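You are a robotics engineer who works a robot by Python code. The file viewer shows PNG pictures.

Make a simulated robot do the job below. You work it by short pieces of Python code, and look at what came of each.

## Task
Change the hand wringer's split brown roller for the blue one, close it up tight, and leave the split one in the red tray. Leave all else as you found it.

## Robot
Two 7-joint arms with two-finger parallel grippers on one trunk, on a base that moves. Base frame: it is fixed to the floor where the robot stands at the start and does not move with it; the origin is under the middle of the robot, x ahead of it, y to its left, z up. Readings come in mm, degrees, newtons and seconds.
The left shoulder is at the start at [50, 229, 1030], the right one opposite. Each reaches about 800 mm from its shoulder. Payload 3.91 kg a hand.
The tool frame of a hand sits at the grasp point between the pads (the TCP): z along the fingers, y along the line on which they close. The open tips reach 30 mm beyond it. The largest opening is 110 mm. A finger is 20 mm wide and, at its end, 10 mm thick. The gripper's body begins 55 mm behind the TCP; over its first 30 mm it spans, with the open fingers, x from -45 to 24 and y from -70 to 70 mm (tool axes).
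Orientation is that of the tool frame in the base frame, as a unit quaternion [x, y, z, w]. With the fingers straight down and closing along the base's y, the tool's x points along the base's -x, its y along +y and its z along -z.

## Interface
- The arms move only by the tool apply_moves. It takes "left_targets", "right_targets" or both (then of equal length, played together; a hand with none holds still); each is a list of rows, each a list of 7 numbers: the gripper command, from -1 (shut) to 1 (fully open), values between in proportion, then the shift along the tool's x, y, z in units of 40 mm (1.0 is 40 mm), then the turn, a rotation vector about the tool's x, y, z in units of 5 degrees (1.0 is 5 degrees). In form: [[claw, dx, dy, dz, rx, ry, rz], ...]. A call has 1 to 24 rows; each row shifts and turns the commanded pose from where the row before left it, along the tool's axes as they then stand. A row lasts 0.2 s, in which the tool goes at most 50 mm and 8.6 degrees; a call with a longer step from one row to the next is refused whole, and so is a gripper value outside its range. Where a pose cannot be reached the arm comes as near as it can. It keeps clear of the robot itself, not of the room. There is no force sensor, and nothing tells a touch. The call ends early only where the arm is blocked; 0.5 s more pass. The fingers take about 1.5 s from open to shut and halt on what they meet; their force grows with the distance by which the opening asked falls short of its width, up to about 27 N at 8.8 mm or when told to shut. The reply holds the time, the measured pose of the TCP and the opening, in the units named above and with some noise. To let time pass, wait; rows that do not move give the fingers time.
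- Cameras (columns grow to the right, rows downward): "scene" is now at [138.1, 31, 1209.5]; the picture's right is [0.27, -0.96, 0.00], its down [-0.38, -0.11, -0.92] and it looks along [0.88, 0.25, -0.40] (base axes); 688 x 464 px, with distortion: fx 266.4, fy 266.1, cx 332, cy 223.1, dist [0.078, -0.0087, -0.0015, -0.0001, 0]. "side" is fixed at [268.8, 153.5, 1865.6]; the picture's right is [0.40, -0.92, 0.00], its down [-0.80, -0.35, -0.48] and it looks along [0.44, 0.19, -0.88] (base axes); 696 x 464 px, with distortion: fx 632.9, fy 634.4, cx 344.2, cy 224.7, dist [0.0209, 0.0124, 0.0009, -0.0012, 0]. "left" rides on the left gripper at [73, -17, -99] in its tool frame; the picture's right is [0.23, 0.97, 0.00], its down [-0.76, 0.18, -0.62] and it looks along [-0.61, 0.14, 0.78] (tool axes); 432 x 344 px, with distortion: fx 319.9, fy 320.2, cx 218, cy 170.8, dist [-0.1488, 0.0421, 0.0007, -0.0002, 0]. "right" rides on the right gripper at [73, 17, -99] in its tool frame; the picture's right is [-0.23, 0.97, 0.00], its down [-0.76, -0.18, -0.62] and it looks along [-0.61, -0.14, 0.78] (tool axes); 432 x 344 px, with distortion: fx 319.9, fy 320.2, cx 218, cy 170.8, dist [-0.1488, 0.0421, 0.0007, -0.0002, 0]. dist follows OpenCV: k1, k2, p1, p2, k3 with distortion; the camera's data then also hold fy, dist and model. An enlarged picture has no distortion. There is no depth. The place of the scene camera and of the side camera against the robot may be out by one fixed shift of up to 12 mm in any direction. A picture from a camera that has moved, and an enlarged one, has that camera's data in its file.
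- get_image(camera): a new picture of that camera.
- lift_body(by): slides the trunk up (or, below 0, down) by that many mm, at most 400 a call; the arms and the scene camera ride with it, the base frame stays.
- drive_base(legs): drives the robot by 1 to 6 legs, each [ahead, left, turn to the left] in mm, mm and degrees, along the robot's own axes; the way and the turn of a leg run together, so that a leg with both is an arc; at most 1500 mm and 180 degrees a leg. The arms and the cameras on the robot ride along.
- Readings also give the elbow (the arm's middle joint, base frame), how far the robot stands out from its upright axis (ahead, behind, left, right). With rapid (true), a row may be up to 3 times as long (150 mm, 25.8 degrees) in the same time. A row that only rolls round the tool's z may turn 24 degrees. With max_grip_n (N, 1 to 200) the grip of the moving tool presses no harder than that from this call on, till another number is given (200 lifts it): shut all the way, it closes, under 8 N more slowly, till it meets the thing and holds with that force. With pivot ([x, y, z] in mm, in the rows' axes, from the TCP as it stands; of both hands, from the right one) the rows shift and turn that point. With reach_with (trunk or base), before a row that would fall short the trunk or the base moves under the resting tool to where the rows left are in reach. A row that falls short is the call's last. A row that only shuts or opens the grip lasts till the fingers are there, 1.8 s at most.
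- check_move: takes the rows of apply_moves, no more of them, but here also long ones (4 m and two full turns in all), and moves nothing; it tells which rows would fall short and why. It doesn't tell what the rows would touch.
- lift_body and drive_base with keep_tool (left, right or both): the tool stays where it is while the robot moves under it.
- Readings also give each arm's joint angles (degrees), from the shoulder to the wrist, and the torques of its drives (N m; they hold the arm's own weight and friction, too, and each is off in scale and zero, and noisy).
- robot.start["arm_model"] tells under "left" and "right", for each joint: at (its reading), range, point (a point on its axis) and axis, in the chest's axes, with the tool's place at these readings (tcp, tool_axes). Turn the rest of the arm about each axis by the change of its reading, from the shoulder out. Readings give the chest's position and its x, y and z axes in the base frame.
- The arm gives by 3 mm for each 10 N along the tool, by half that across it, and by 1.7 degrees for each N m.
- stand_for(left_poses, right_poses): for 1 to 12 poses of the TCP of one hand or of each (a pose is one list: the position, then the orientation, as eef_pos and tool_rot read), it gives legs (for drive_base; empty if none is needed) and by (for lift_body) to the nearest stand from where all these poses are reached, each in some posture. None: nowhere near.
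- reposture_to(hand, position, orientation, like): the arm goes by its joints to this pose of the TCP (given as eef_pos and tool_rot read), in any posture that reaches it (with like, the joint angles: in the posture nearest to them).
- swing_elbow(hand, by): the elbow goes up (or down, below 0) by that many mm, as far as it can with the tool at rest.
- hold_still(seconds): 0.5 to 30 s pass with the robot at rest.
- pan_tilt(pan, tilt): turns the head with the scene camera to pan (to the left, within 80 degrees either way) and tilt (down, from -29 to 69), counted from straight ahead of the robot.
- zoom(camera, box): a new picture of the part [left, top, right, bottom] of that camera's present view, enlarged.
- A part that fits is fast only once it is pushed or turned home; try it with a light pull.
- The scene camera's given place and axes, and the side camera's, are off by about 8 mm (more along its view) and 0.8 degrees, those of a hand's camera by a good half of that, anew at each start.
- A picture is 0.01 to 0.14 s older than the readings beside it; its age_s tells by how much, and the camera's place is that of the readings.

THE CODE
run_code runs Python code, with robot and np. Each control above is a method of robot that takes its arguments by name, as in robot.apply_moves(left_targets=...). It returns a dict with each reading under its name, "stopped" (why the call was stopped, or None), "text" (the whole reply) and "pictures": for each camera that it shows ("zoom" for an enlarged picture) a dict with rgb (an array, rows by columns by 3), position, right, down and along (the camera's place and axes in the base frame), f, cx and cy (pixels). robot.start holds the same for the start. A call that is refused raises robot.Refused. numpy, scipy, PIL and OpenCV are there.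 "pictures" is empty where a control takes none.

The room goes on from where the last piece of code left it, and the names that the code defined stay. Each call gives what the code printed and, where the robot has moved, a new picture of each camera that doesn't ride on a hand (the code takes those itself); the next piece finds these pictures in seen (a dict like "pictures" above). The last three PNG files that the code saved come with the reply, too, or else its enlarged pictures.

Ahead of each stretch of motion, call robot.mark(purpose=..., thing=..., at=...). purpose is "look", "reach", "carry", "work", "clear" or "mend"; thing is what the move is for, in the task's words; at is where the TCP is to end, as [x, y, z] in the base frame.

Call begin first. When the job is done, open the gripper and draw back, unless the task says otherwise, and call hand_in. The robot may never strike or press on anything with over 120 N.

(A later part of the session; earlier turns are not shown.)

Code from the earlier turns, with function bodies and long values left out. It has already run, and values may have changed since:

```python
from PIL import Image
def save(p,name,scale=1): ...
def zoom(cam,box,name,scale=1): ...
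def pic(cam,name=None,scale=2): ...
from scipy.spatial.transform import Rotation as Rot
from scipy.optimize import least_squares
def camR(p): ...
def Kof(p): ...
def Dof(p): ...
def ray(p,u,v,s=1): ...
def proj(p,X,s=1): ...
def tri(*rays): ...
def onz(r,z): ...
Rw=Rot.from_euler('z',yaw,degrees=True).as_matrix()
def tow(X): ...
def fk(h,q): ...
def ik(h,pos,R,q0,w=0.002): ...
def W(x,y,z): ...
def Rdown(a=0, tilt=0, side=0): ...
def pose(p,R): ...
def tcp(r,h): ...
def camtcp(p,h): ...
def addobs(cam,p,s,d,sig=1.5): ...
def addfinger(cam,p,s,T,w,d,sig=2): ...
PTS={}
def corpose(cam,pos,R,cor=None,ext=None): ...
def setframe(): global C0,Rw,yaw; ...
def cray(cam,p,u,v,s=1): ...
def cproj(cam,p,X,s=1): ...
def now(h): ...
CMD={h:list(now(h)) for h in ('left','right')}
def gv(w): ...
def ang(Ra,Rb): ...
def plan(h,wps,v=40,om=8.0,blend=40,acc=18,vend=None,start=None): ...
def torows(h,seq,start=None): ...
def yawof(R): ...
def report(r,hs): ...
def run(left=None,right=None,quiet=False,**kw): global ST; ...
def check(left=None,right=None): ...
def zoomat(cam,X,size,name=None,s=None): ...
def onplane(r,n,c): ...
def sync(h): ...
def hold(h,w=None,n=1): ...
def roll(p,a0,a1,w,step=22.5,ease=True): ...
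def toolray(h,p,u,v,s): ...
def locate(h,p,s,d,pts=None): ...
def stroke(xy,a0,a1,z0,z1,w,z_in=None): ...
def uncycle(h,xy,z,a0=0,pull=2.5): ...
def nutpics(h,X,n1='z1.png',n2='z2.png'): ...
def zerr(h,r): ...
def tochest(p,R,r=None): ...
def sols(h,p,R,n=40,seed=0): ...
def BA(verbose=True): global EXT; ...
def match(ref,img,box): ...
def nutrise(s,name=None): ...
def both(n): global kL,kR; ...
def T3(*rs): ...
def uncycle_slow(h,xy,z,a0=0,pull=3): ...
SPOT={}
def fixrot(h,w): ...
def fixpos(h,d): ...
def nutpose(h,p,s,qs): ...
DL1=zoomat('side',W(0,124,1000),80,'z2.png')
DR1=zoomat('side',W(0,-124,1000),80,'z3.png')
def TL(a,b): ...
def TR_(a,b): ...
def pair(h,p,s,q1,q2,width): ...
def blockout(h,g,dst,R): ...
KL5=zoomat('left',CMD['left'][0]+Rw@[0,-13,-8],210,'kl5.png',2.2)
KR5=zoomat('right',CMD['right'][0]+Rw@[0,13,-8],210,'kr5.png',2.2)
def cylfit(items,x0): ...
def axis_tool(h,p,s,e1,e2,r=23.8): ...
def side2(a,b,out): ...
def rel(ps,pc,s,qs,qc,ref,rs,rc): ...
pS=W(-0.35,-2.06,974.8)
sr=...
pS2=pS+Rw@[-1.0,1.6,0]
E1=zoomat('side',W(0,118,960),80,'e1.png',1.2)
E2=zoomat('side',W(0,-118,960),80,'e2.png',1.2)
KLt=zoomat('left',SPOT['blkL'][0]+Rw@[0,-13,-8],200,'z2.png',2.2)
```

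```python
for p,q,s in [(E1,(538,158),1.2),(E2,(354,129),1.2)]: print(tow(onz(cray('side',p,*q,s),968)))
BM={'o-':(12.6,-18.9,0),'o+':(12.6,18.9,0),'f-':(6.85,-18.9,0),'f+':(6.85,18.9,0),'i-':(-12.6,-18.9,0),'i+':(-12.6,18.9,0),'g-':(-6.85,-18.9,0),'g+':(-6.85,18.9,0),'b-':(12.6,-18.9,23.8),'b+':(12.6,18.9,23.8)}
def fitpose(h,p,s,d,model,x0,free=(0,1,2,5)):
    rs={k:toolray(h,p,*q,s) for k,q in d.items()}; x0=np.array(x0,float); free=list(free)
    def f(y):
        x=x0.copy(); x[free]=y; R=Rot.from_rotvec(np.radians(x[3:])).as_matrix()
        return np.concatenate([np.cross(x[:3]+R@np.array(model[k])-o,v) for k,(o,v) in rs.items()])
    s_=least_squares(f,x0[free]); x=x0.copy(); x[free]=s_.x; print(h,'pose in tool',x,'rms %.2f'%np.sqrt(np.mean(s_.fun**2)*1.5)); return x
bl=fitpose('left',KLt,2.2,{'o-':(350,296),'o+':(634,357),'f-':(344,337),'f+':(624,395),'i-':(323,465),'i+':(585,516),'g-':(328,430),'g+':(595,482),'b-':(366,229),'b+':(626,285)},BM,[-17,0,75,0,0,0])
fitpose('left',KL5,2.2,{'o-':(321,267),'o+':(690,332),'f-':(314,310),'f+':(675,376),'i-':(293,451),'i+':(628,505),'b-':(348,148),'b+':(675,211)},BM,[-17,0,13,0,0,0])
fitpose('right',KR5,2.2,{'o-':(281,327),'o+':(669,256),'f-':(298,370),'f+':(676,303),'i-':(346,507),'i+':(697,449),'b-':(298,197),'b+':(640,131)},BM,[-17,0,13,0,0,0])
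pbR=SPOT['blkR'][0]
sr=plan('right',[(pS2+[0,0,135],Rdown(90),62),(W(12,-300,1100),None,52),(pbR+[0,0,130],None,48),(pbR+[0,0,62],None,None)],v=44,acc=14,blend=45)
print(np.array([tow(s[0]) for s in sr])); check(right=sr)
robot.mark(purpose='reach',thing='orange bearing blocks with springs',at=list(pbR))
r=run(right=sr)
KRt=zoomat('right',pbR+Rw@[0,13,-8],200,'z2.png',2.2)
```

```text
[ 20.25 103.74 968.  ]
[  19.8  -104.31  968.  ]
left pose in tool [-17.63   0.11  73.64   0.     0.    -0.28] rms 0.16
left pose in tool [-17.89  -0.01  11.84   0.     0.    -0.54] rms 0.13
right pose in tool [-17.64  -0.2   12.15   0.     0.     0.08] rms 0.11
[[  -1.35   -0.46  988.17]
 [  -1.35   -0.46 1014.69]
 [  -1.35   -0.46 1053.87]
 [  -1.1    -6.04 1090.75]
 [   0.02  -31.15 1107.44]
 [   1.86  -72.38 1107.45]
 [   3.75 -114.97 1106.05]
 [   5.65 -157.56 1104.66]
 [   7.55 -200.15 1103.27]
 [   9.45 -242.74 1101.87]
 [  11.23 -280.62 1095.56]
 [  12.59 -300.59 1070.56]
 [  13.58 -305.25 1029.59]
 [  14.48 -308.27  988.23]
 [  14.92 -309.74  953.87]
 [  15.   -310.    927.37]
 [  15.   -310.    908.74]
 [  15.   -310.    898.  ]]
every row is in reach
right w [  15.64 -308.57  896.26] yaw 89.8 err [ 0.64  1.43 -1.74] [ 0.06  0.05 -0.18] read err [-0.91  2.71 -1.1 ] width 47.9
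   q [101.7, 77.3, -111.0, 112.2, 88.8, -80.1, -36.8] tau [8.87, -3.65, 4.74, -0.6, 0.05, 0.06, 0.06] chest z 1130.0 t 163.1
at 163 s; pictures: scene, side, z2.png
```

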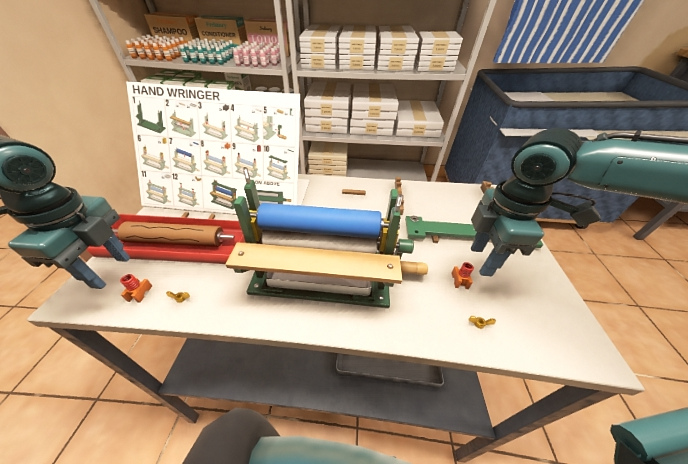

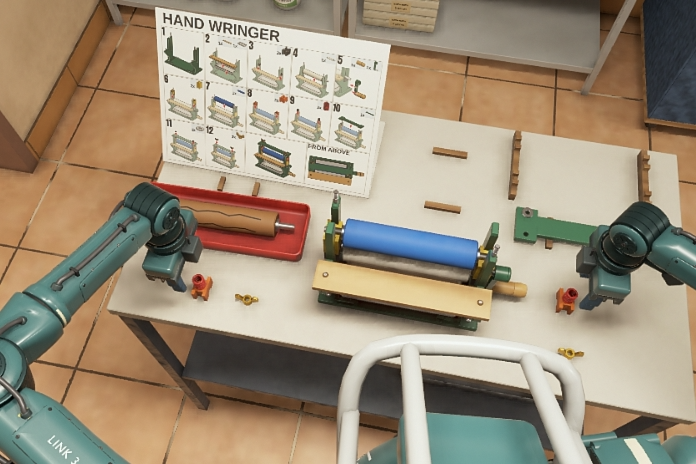

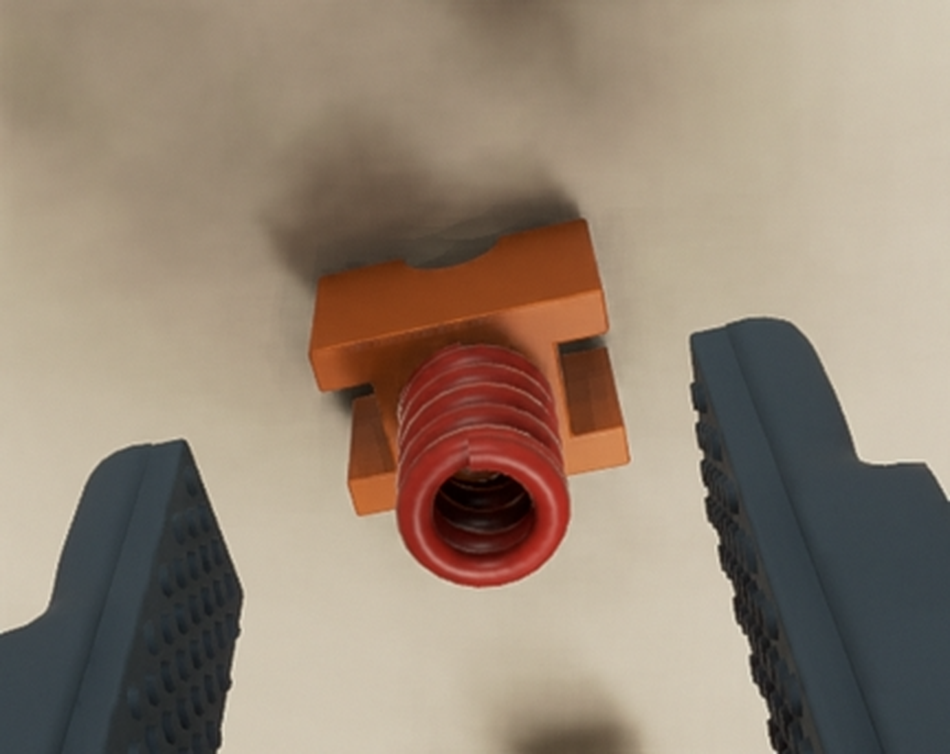

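```python
br=fitpose('right',KRt,2.2,{'o-':(309,351),'o+':(603,290),'f-':(320,392),'f+':(608,331),'i-':(358,517),'i+':(630,463),'g-':(347,481),'g+':(624,427),'b-':(319,278),'b+':(586,218)},BM,[-17,0,75,0,0,0])
def toolmove(h,x,want):
    p,R=CMD[h]; return p+R@(x[:3]-np.array(want))
want=[-17.7,0,12.5]
qL=toolmove('left',bl,want); qR=toolmove('right',br,want); print(tow(qL),tow(qR))
r=run(left=plan('left',[(qL,None,47)],v=18,acc=10,vend=3),right=plan('right',[(qR,None,47)],v=18,acc=10,vend=3))
def blkpics(out='z1.png',s=1.9):
    a=zoomat('left',CMD['left'][0]+Rw@[0,-13,-8],210,'e1.png',s); b=zoomat('right',CMD['right'][0]+Rw@[0,13,-8],210,'e2.png',s); side2('e1.png','e2.png',out); return a,b
KL6,KR6=blkpics()
```

```text
right pose in tool [-17.18  -0.07  74.51   0.     0.     0.03] rms 0.09
[-82.99 368.07 836.56] [  15.07 -310.52  835.99]
left w [-85.27 367.98 836.6 ] yaw -89.9 err [-2.28 -0.09  0.04] [-0.03  0.16  0.09] read err [-2.34 -1.66  0.94] width 47.6
   q [92.3, 47.7, -112.4, 84.9, 93.7, -69.7, -72.3] tau [13.74, 0.21, 6.16, -0.16, -0.03, 0.03, 0.13] chest z 1130.0 t 164.5
right w [  14.77 -309.17  833.99] yaw 89.9 err [-0.3   1.36 -2.  ] [ 0.08  0.05 -0.1 ] read err [-0.45  1.9  -2.29] width 47.9
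   q [93.4, 74.9, -113.7, 109.2, 84.0, -70.5, -36.2] tau [9.98, -1.02, 4.4, 0.24, -0.02, 0.02, 0.05] chest z 1130.0 t 164.5
at 165 s; pictures: scene, side, e1.png, e2.png, z1.png
```

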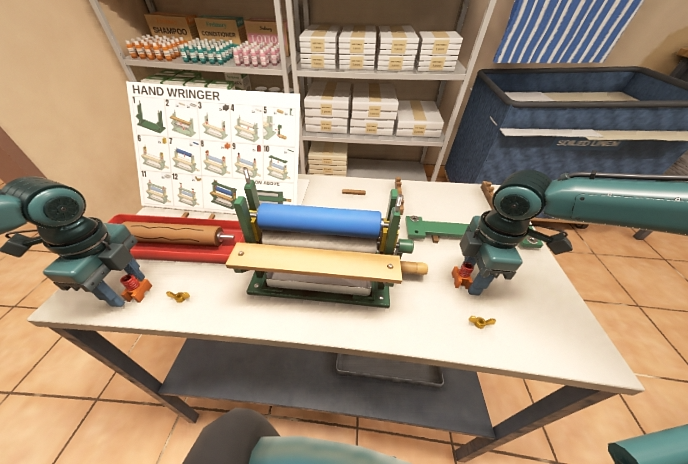

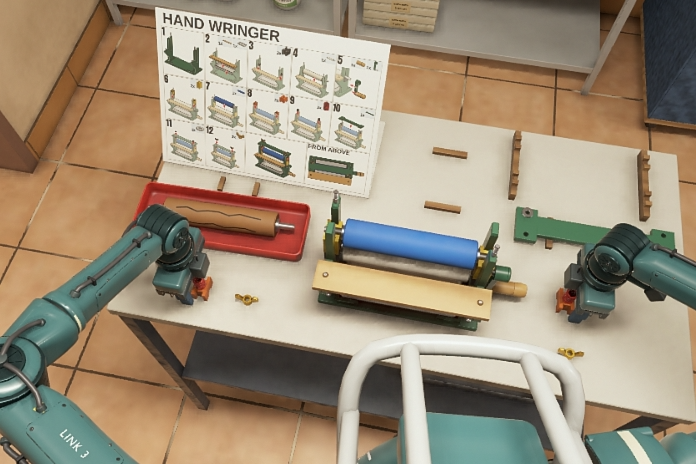

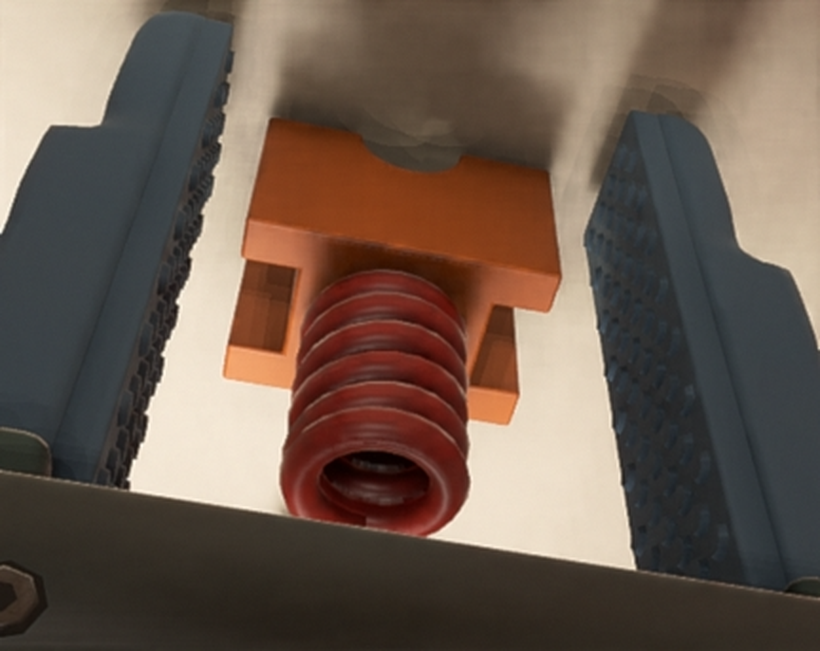

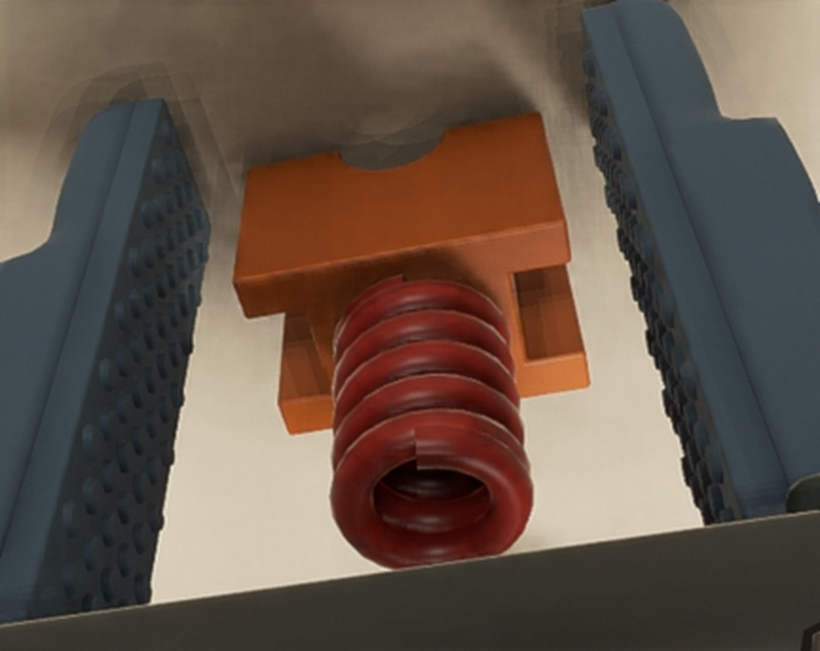

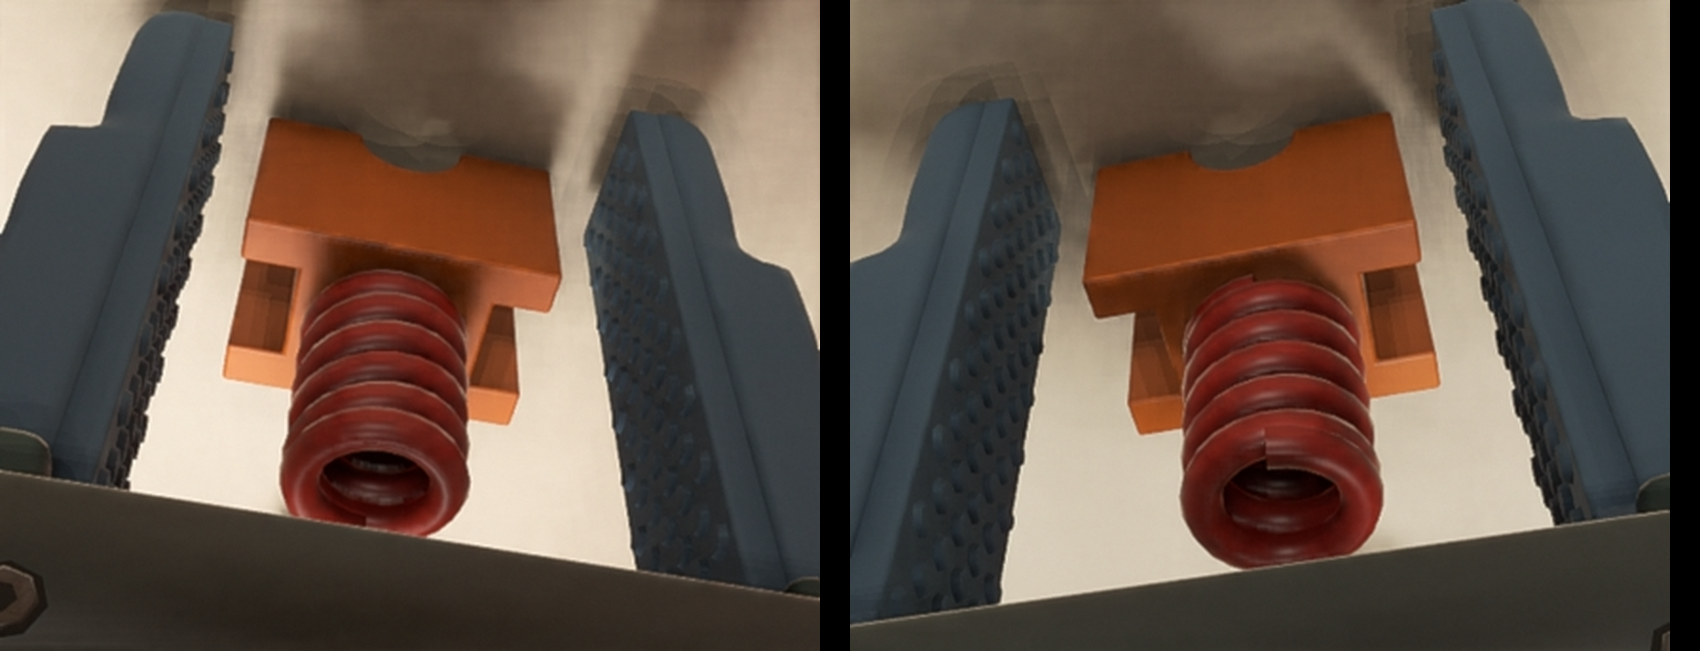

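```python
bl=fitpose('left',KL6,1.9,{'o-':(246,220),'o+':(562,275),'f-':(241,256),'f+':(550,312),'i-':(223,378),'i+':(509,425),'b-':(270,118),'b+':(549,171)},BM,[-17,0,13,0,0,0])
br=fitpose('right',KR6,1.9,{'o-':(233,280),'o+':(565,219),'f-':(246,319),'f+':(570,261),'i-':(290,436),'i+':(590,385),'b-':(247,170),'b+':(541,113)},BM,[-17,0,13,0,0,0])
r=run(left=hold('left',0),right=hold('right',0),quiet=True); print(r['left_width'],r['right_width'])
fixrot('right',[0.05,0.03,-0.17]); fixpos('right',[0,1.5,-1.5]); fixpos('left',[-1.5,0,0])
hL=W(0,125-bl[0],1084); hR=W(0,-125+br[0],1084)
def blockin(h,dst,R):
    p=CMD[h][0]; up=p.copy(); up[2]=1090
    return plan(h,[(p+[0,0,90],R,0),(up+0.22*(dst-up),None,None),(dst+[0,0,28],None,None),(dst,None,None)],v=38,acc=11,blend=45,vend=4)
sl=blockin('left',hL,Rdown(-90)); sr=blockin('right',hR,Rdown(90))
print(np.array([tow(s[0]) for s in sr])); check(left=sl,right=sr)
robot.mark(purpose='carry',thing='orange bearing blocks with springs',at=list(W(0,-143,992)))
r=run(left=sl,right=sr)
KL7=zoomat('left',W(0,130,1035),230,'z1.png'); KR7=zoomat('right',W(0,-130,1035),230,'z2.png')
```

```text
left pose in tool [-18.21   0.03  13.75   0.     0.    -0.66] rms 0.11
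right pose in tool [-18.08  -0.16  11.81   0.     0.    -0.14] rms 0.14
36.9 36.9
[[  15.07 -309.02  845.03]
 [  15.07 -309.02  865.95]
 [  15.04 -308.64  897.22]
 [  14.75 -305.42  933.78]
 [  14.15 -298.91  969.98]
 [  13.43 -290.9  1006.02]
 [  12.7  -282.88 1042.05]
 [  11.52 -269.92 1072.91]
 [   9.3  -245.44 1091.69]
 [   6.17 -211.04 1099.76]
 [   3.33 -179.74 1105.39]
 [   1.05 -154.64 1109.82]
 [   0.06 -143.76 1103.42]
 [  -0.   -143.08 1091.01]
 [  -0.   -143.08 1084.  ]]
every row is in reach
left w [   0.74  142.68 1083.44] yaw -89.9 err [ 0.74 -0.52 -0.56] [-0.13  0.08  0.09] read err [-3.2  -1.74 -0.3 ] width 36.9
   q [113.1, 14.7, -100.1, 70.7, 112.5, -93.8, -53.6] tau [15.37, 1.25, 6.03, -1.88, 0.01, 0.06, 0.04] chest z 1129.0 t 169.1
right w [  -1.03 -143.86 1084.26] yaw 89.9 err [-1.03 -0.78  0.26] [ 0.15  0.12 -0.06] read err [-1.81 -0.81  1.9 ] width 36.9
   q [116.6, 49.0, -97.1, 104.5, 110.2, -98.2, -15.4] tau [13.17, -2.88, 4.34, -2.26, 0.01, 0.04, 0.02] chest z 1129.0 t 169.1
at 169 s; pictures: scene, side, z1.png, z2.png
```

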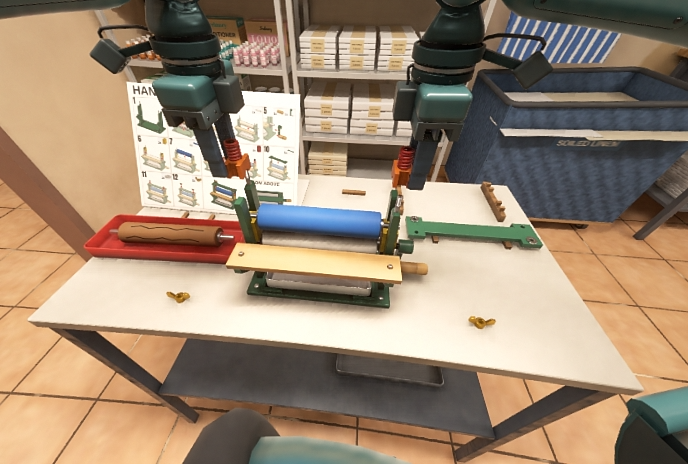

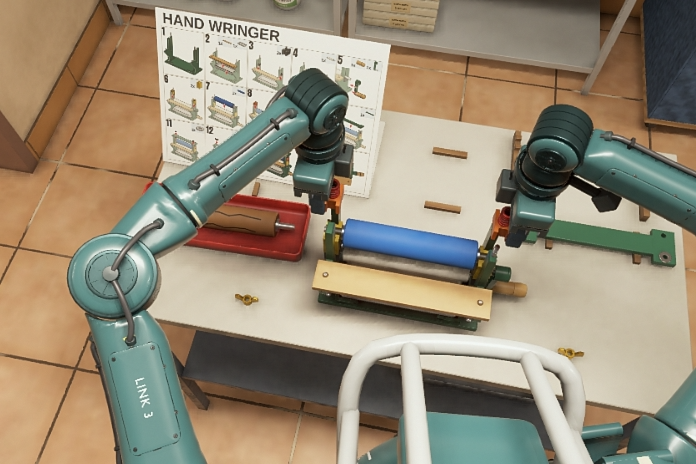

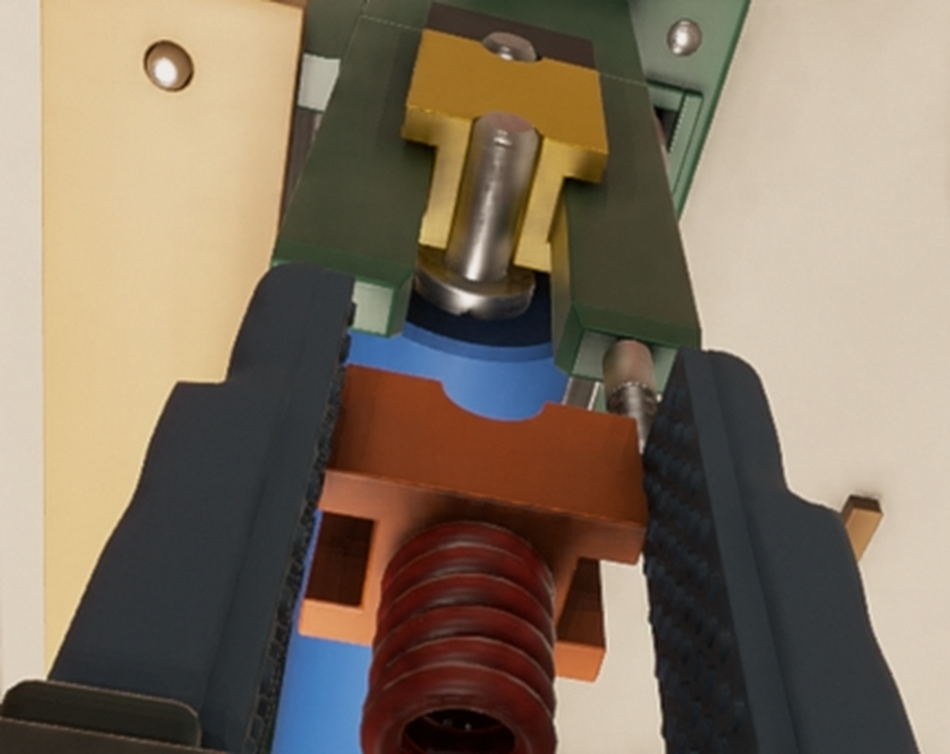

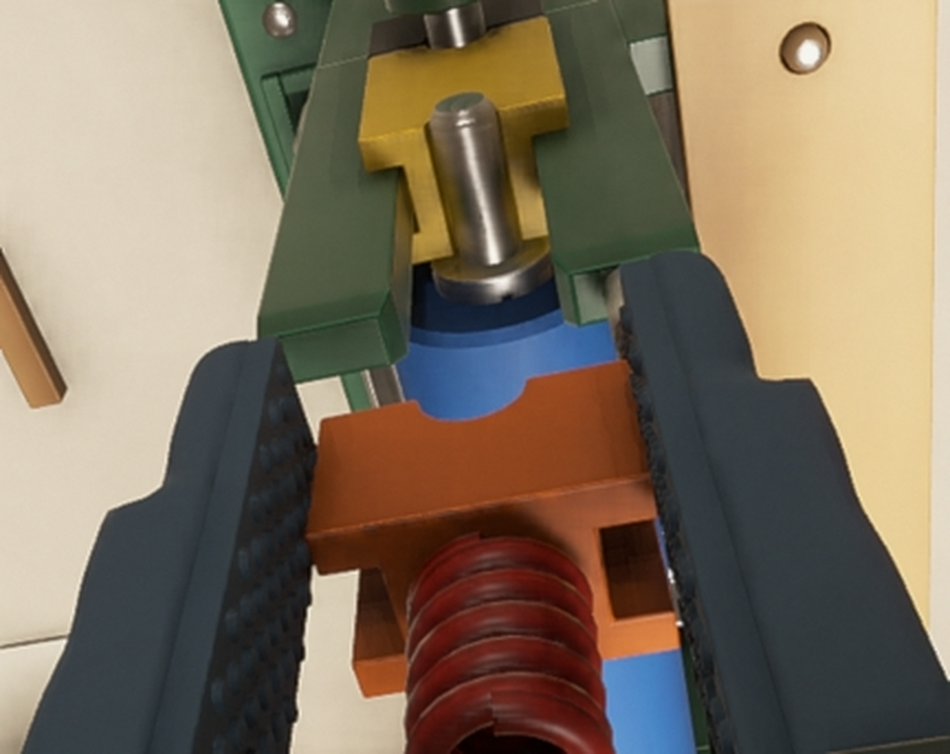

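```python
PM={'a-':(4.45,-14.9,0),'a+':(4.45,14.9,0),'c-':(-4.45,-14.9,0),'c+':(-4.45,14.9,0),'e-':(4.45,-34,0),'e+':(4.45,34,0),'y-':(12.6,-18.9,52.9),'y+':(12.6,18.9,52.9),
    'bs-':(-.4,-67.3,75.5),'bs+':(-.4,67.3,75.5),'ks-':(0,-51.5,197.5),'ks+':(0,51.5,197.5)}
pl=fitpose('left',KL7,2.2,{'a-':(392,290),'c-':(385,335),'a+':(585,331),'c+':(570,375),'bs-':(168,72),'ks+':(683,38)},PM,[-18,0,75,0,0,0])
pr=fitpose('right',KR7,2.2,{'a-':(377,318),'c-':(390,364),'e-':(268,337),'a+':(574,276),'c+':(580,324),'bs+':(811,54),'ks-':(280,20)},PM,[-18,0,75,0,0,0])
fitpose('left',KL7,2.2,{'a-':(392,290),'c-':(385,335),'a+':(585,331),'c+':(570,375),'y-':(406,106),'y+':(608,151)},PM,[-18,0,75,0,0,0])
fitpose('right',KR7,2.2,{'a-':(377,318),'c-':(390,364),'e-':(268,337),'a+':(574,276),'c+':(580,324),'y-':(359,141),'y+':(565,95)},PM,[-18,0,75,0,0,0])
bl=fitpose('left',KL7,2.2,{'o+':(646,525),'f+':(636,564),'i-':(299,634),'i+':(598,681),'g-':(304,600),'b-':(348,364),'b+':(635,419)},BM,[-17,0,13,0,0,0])
br=fitpose('right',KR7,2.2,{'o-':(307,535),'f-':(320,575),'i-':(364,698),'g-':(353,665),'b-':(320,419),'b+':(625,361)},BM,[-17,0,13,0,0,0])
```

```text
left pose in tool [-17.32   0.64  74.55   0.     0.     0.81] rms 0.67
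right pose in tool [-18.25  -0.53  76.99   0.     0.    -0.76] rms 0.57
left pose in tool [-15.52  -0.1   70.9    0.     0.     0.06] rms 0.37
right pose in tool [-19.38  -0.46  78.53   0.     0.     0.27] rms 0.42
left pose in tool [-18.74   0.05  14.29   0.     0.    -1.14] rms 0.16
right pose in tool [-18.58  -0.26  12.57   0.     0.     0.25] rms 0.13
at 169 s; pictures: none, as the robot has not moved
```

```python
E1=zoomat('side',W(0,125,1045),80,'e1.png',1.2); E2=zoomat('side',W(0,-125,1045),80,'e2.png',1.2)
E3=zoomat('scene',W(0,125,1045),90,'e3.png',1.2); E4=zoomat('scene',W(0,-125,1045),90,'e4.png',1.2)
import os
def side2(a,b,out):
    A,B=Image.open(a).copy(),Image.open(b).copy(); im=Image.new('RGB',(1700,max(A.height,B.height))); im.paste(A,(0,0)); im.paste(B,(850,0)); im.save(out); os.remove(a); os.remove(b)
side2('e1.png','e2.png','z1.png'); side2('e3.png','e4.png','z2.png')
```

```text
at 169 s; pictures: z1.png, z2.png
```

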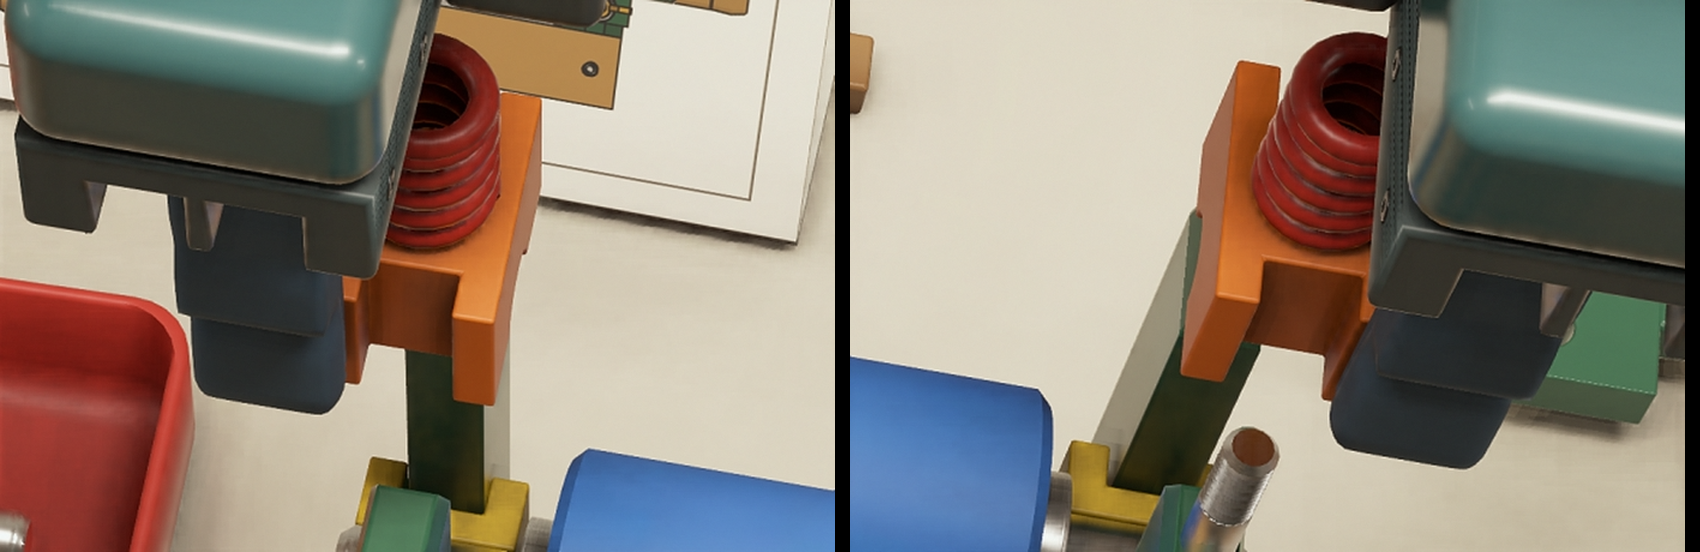

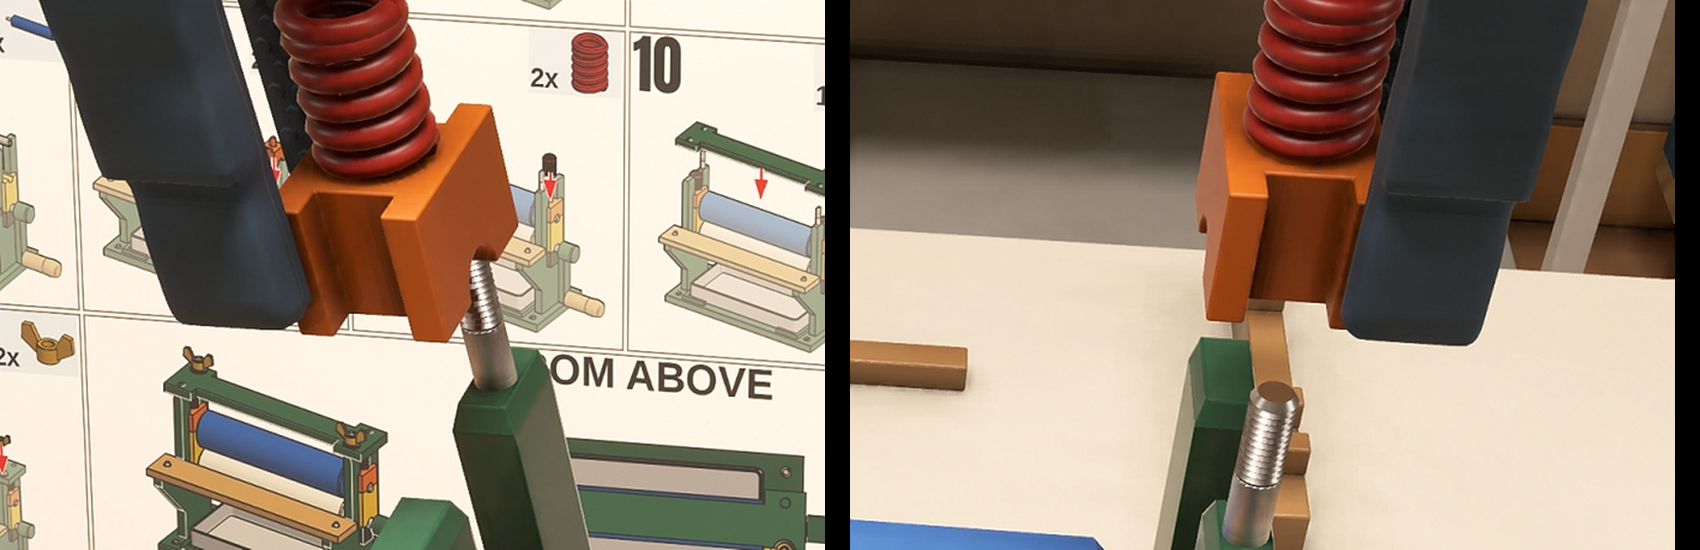

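```python
print('left  (seated: front inner -18.9,112.4; back inner 18.9,112.4; notch 118.15 / 131.85)')
for qs,qc in [((494,321),(416,219)),((494,404),(447,342)),((541,99),(490,105)),((455,316),(381,217)),((453,399),(416,340)),((359,383),(332,335))]:
    rel(E1,E3,1.2,qs,qc,PTS['pL_fbo'],(377,487),(402,498))
print('right')
for qs,qc in [((366,294),(377,195)),((331,373),(357,319)),((388,61),(367,72)),((474,399),(482,327)),((371,381),(393,322))]:
    rel(E2,E4,1.2,qs,qc,PTS['studR'],(402,446),(424,391))
```

```text
left  (seated: front inner -18.9,112.4; back inner 18.9,112.4; notch 118.15 / 131.85)
[ -18.82  110.93 1069.35] [0.17 0.17]
[ -18.78  111.09 1045.99] [0.23 0.23]
[  18.28  111.51 1069.56] [0.2 0.2]
[ -19.29  116.43 1069.65] [0.22 0.22]
[ -18.76  116.78 1045.78] [0.08 0.08]
[ -19.29  130.66 1046.27] [0.26 0.26]
right
[ -19.53 -112.49 1072.69] [0.19 0.19]
[ -19.41 -112.77 1049.36] [0.08 0.08]
[  17.65 -112.79 1073.05] [0.06 0.06]
[ -19.89 -132.5  1049.72] [0.07 0.07]
[ -19.61 -118.4  1049.37] [0.16 0.16]
at 169 s; pictures: none, as the robot has not moved
```

```python
RL_=Rdown(-90.9); RR_=Rdown(90.3)
sLft=CMD['left'][0]+Rw@[0.6,1.3,-89.8]; sRgt=CMD['right'][0]+Rw@[1.0,0.35,-93.2]
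def feed(h,seat,R):
    s=plan(h,[(seat+[0,0,80],R,0),(seat+[0,0,58],None,None)],v=10,acc=8,blend=4,vend=3)
    return s+[(seat+[0,0,d],R,0) for d in (55.5,53,50.5,48,45,41)]
r=run(left=feed('left',sLft,RL_),right=feed('right',sRgt,RR_))
E3=zoomat('scene',W(0,125,1005),90,'e3.png',1.2); E4=zoomat('scene',W(0,-125,1005),90,'e4.png',1.2); side2('e3.png','e4.png','z2.png')
a,b=blkpics()
```

```text
left w [   2.72  144.53 1035.5 ] yaw -90.7 err [2.12 0.02 0.3 ] [-0.04  0.16  0.24] read err [-0.94 -0.69  0.  ] width 36.9
   q [109.4, 15.8, -102.6, 74.3, 109.9, -88.5, -53.0] tau [15.5, 1.11, 6.13, -1.69, -0.12, 0.17, 0.08] chest z 1129.9 t 171.6
right w [  -0.6  -143.27 1031.44] yaw 90.5 err [-1.6  -0.54 -0.36] [0.04 0.04 0.16] read err [-1.79  0.77 -0.2 ] width 36.9
   q [111.6, 50.4, -100.1, 108.2, 105.1, -92.1, -15.0] tau [12.29, -3.03, 4.56, -1.72, -0.1, 0.12, 0.12] chest z 1129.9 t 171.6
at 172 s; pictures: scene, side, z2.png, z1.png
```

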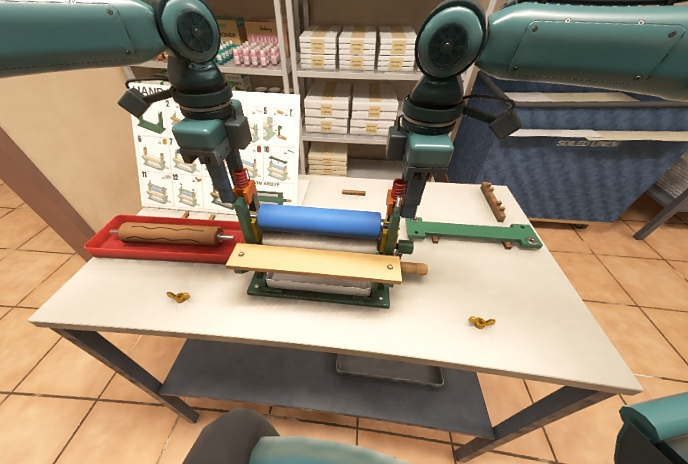

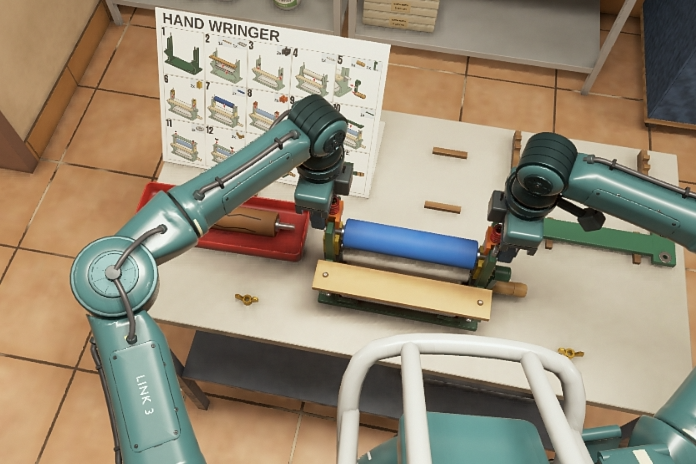

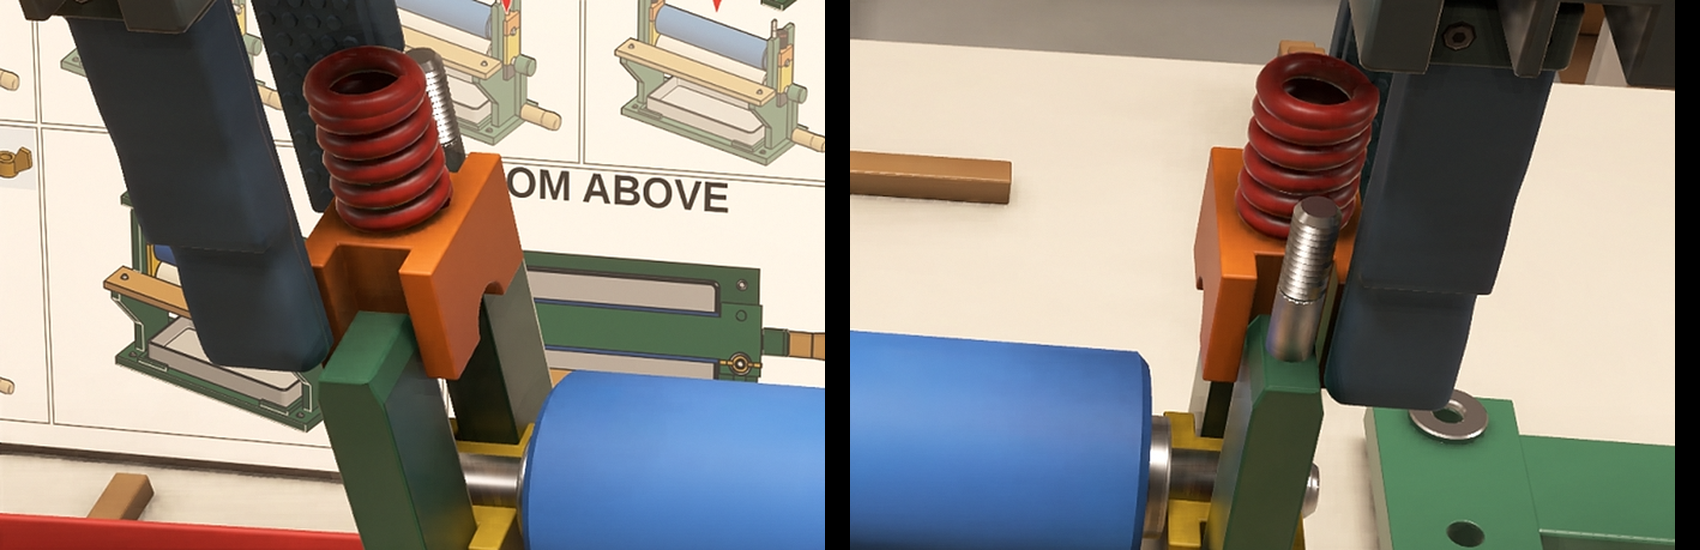

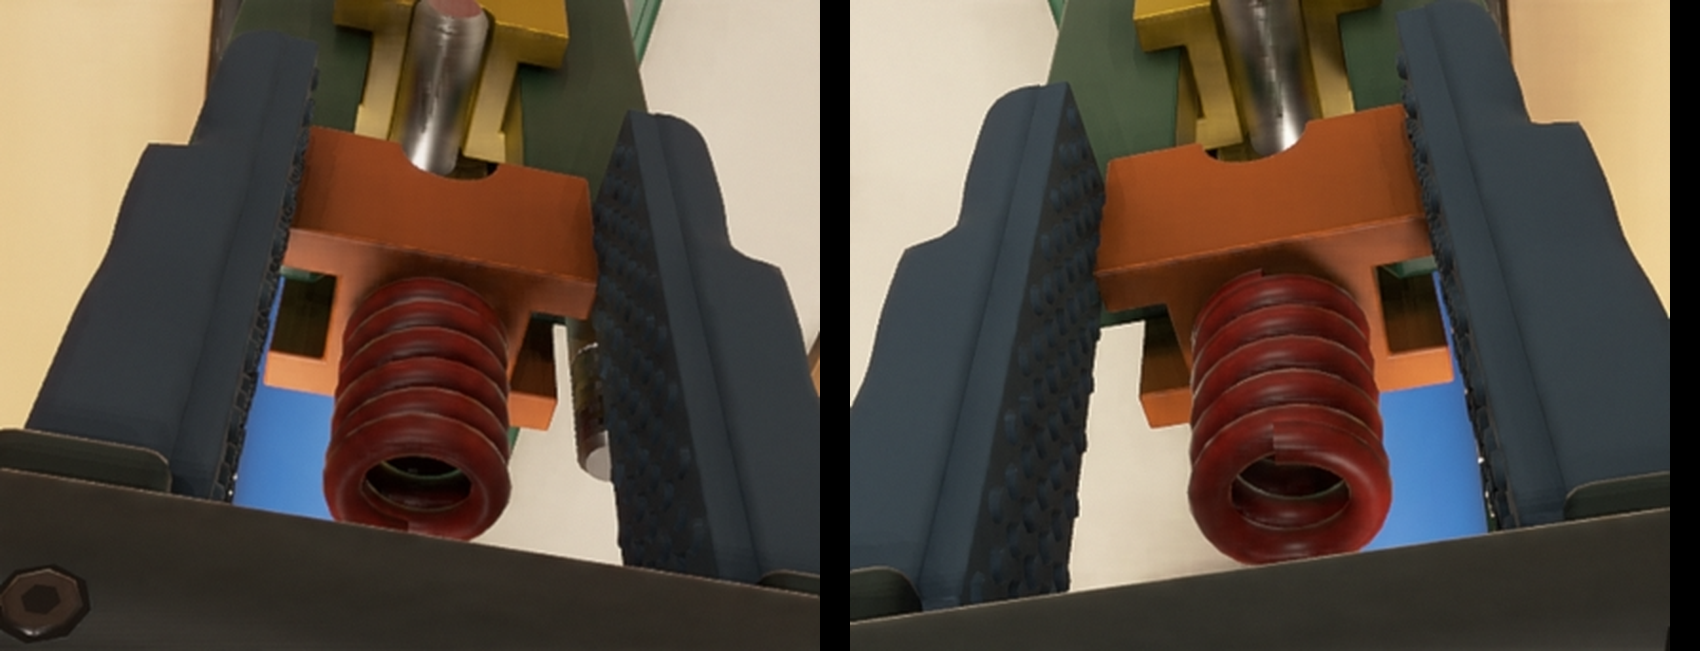

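```python
def home(h,seat,R): return plan(h,[(seat+[0,0,4],R,0)],v=8,acc=5,vend=3)+[(seat+[0,0,d],R,0) for d in (1.5,-0.3,-1.5)]
r=run(left=home('left',sLft,RL_),right=home('right',sRgt,RR_))
E3=zoomat('scene',W(0,125,985),90,'e3.png',1.2); E4=zoomat('scene',W(0,-125,985),90,'e4.png',1.2); side2('e3.png','e4.png','z2.png')
a,b=blkpics()
```

```text
left w [  0.31 144.02 993.85] yaw -90.6 err [-0.29 -0.49  1.15] [-0.13  0.04  0.26] read err [-1.02 -0.57  1.  ] width 36.9
   q [106.1, 16.3, -105.0, 76.4, 107.6, -83.9, -52.0] tau [13.33, 0.5, 5.39, -1.15, -0.03, 0.2, 0.11] chest z 1130.0 t 173.6
right w [  -1.07 -143.39  990.07] yaw 90.4 err [-2.07 -0.66  0.77] [ 0.19 -0.08  0.15] read err [-1.01  0.6   2.8 ] width 36.9
   q [107.1, 51.1, -101.7, 110.0, 100.6, -87.9, -14.2] tau [10.3, -2.72, 3.62, -1.05, -0.05, 0.25, 0.06] chest z 1130.0 t 173.6
at 174 s; pictures: scene, side, z2.png, z1.png
```

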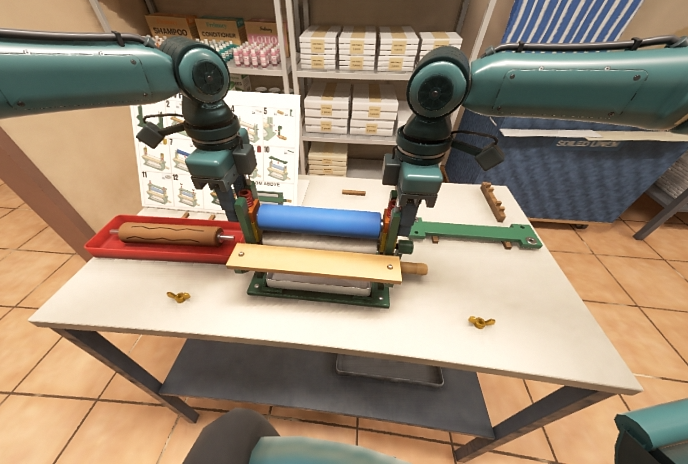

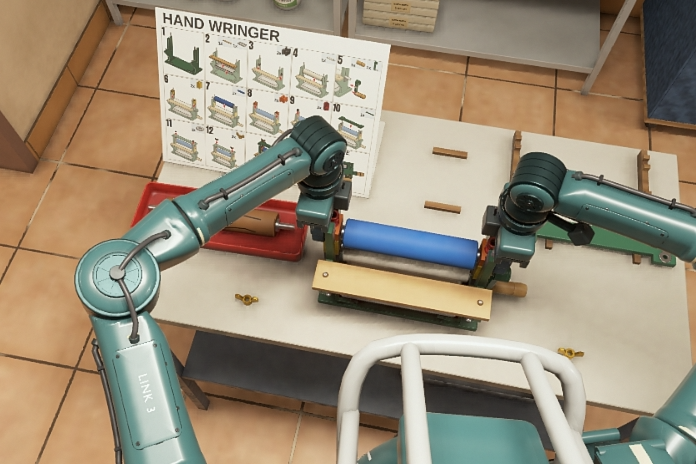

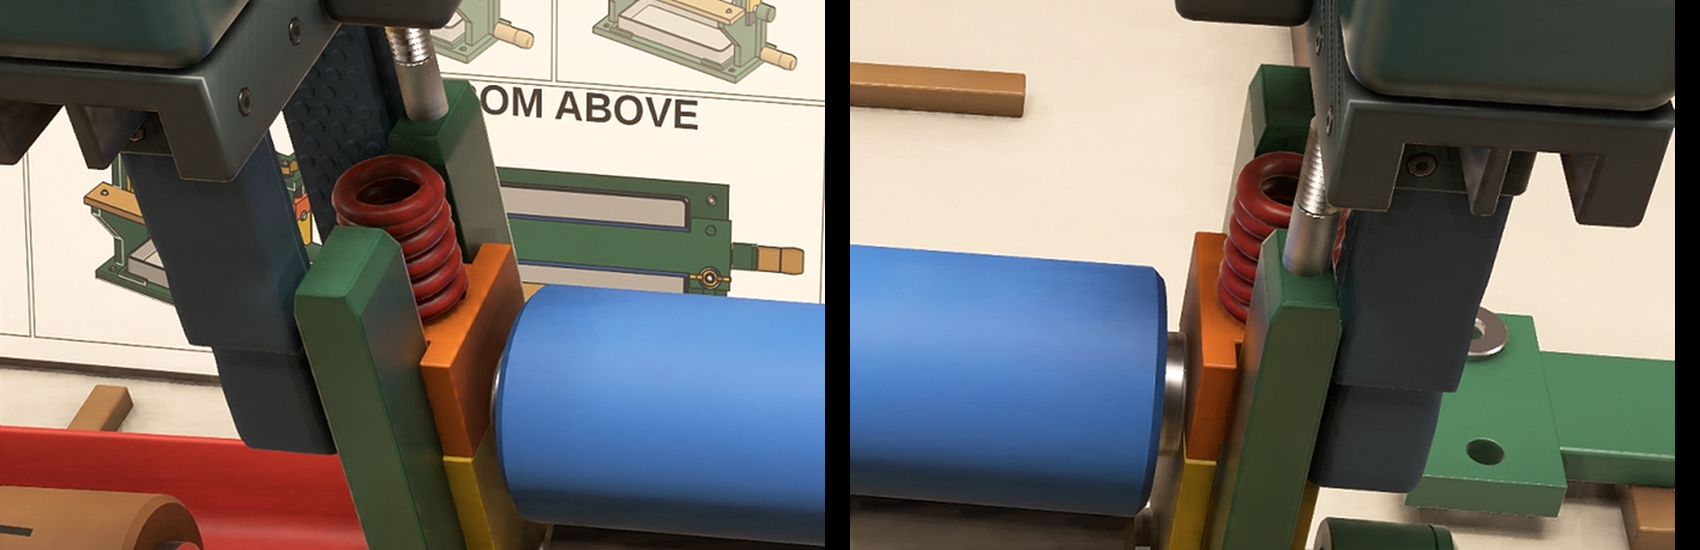

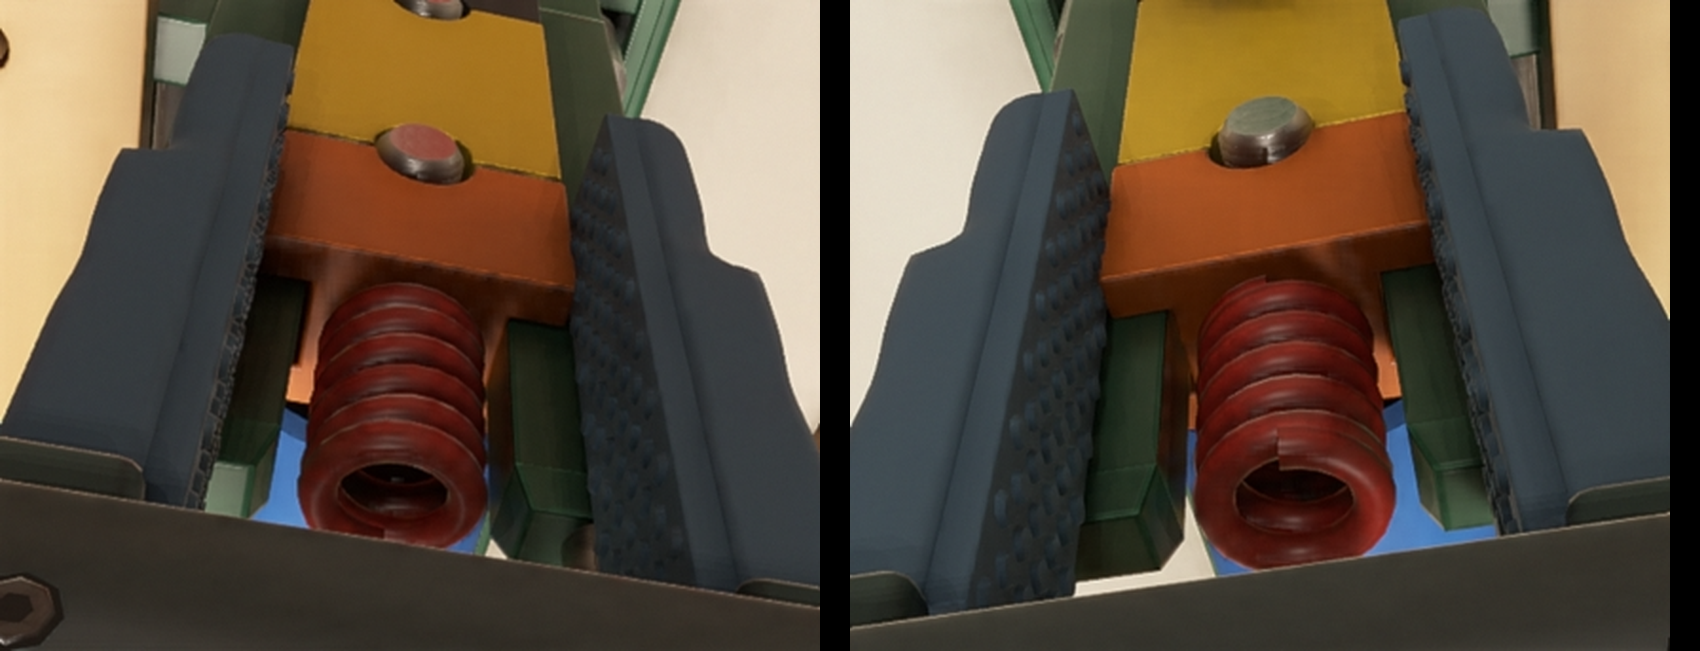

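```python
robot.mark(purpose='clear',thing='orange bearing blocks with springs',at=list(sRgt+Rw@[0,-35,30]))
r=run(left=[(sLft,RL_,0),(sLft,RL_,48)],right=[(sRgt,RR_,0),(sRgt,RR_,48)],quiet=True)
fixrot('left',[-0.05,0.08,0.2]); fixrot('right',[0.08,0.03,0.12]); fixpos('right',[-1,0,0])
hB=W(155,-338.5,885); hN=W(-87,265.5,882)
sl=plan('left',[(CMD['left'][0]+Rw@[0,45,25],None,50),(W(-75,255,1000),Rdown(-25),56),(hN+[0,0,25],Rdown(0),58),(hN,None,None)],v=40,acc=10,blend=35)
sr=plan('right',[(CMD['right'][0]+Rw@[0,-45,25],None,50),(W(150,-330,985),Rdown(90),56),(hB,None,None)],v=40,acc=10,blend=45)
print(np.array([np.r_[tow(s[0]),yawof(s[1])] for s in sl])); check(left=sl,right=sr)
robot.mark(purpose='reach',thing='top bar and left wing nut',at=list(W(155,-338.5,835)))
r=run(left=sl,right=sr)
NL2=zoomat('left',W(-87,265.5,815),130,'z1.png',1.6); HR=pic('right','z2.png',2.5)
E1=zoomat('side',W(0,124,1000),80,'e1.png',1.2); E2=zoomat('side',W(0,-124,1000),80,'e2.png',1.2); side2('e1.png','e2.png','z3.png')
```

```text
[[   0.6   152.77  998.79  -90.7 ]
 [   0.59  169.1  1007.85  -90.7 ]
 [  -1.47  187.54 1016.59  -89.76]
 [  -8.91  197.75 1016.78  -82.43]
 [ -17.78  205.43 1014.53  -74.73]
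 [ -26.64  213.11 1012.28  -67.02]
 [ -35.51  220.79 1010.03  -59.32]
 [ -44.37  228.47 1007.78  -51.62]
 [ -53.24  236.14 1005.53  -43.91]
 [ -62.1   243.82 1003.28  -36.21]
 [ -70.67  251.25  999.53  -28.51]
 [ -76.82  256.6   983.43  -20.81]
 [ -80.41  259.74  958.05  -13.72]
 [ -83.28  262.24  935.84   -7.75]
 [ -85.61  264.28  917.77   -2.9 ]
 [ -86.87  265.39  902.41    0.  ]
 [ -87.    265.5   889.61    0.  ]
 [ -87.    265.5   882.      0.  ]]
every row is in reach
left w [-85.42 264.86 881.02] yaw -0.2 err [ 1.58 -0.64 -0.98] [ 0.1   0.01 -0.25] read err [ 2.01 -0.69 -1.5 ] width 57.9
   q [104.3, 38.9, -120.8, 97.4, 99.0, -67.4, 34.9] tau [14.16, -0.47, 6.24, -0.74, 0.02, -0.05, 0.05] chest z 1131.9 t 178.4
right w [ 152.94 -338.48  884.62] yaw 90.0 err [-2.06  0.02 -0.38] [ 0.01 -0.05 -0.04] read err [-1.42  1.09  1.4 ] width 55.8
   q [95.0, 59.9, -108.5, 72.5, 96.8, -77.3, -59.9] tau [14.02, -1.72, 4.37, -1.17, -0.03, 0.03, 0.05] chest z 1131.9 t 178.4
at 178 s; pictures: scene, side, z1.png, z2.png, z3.png
```

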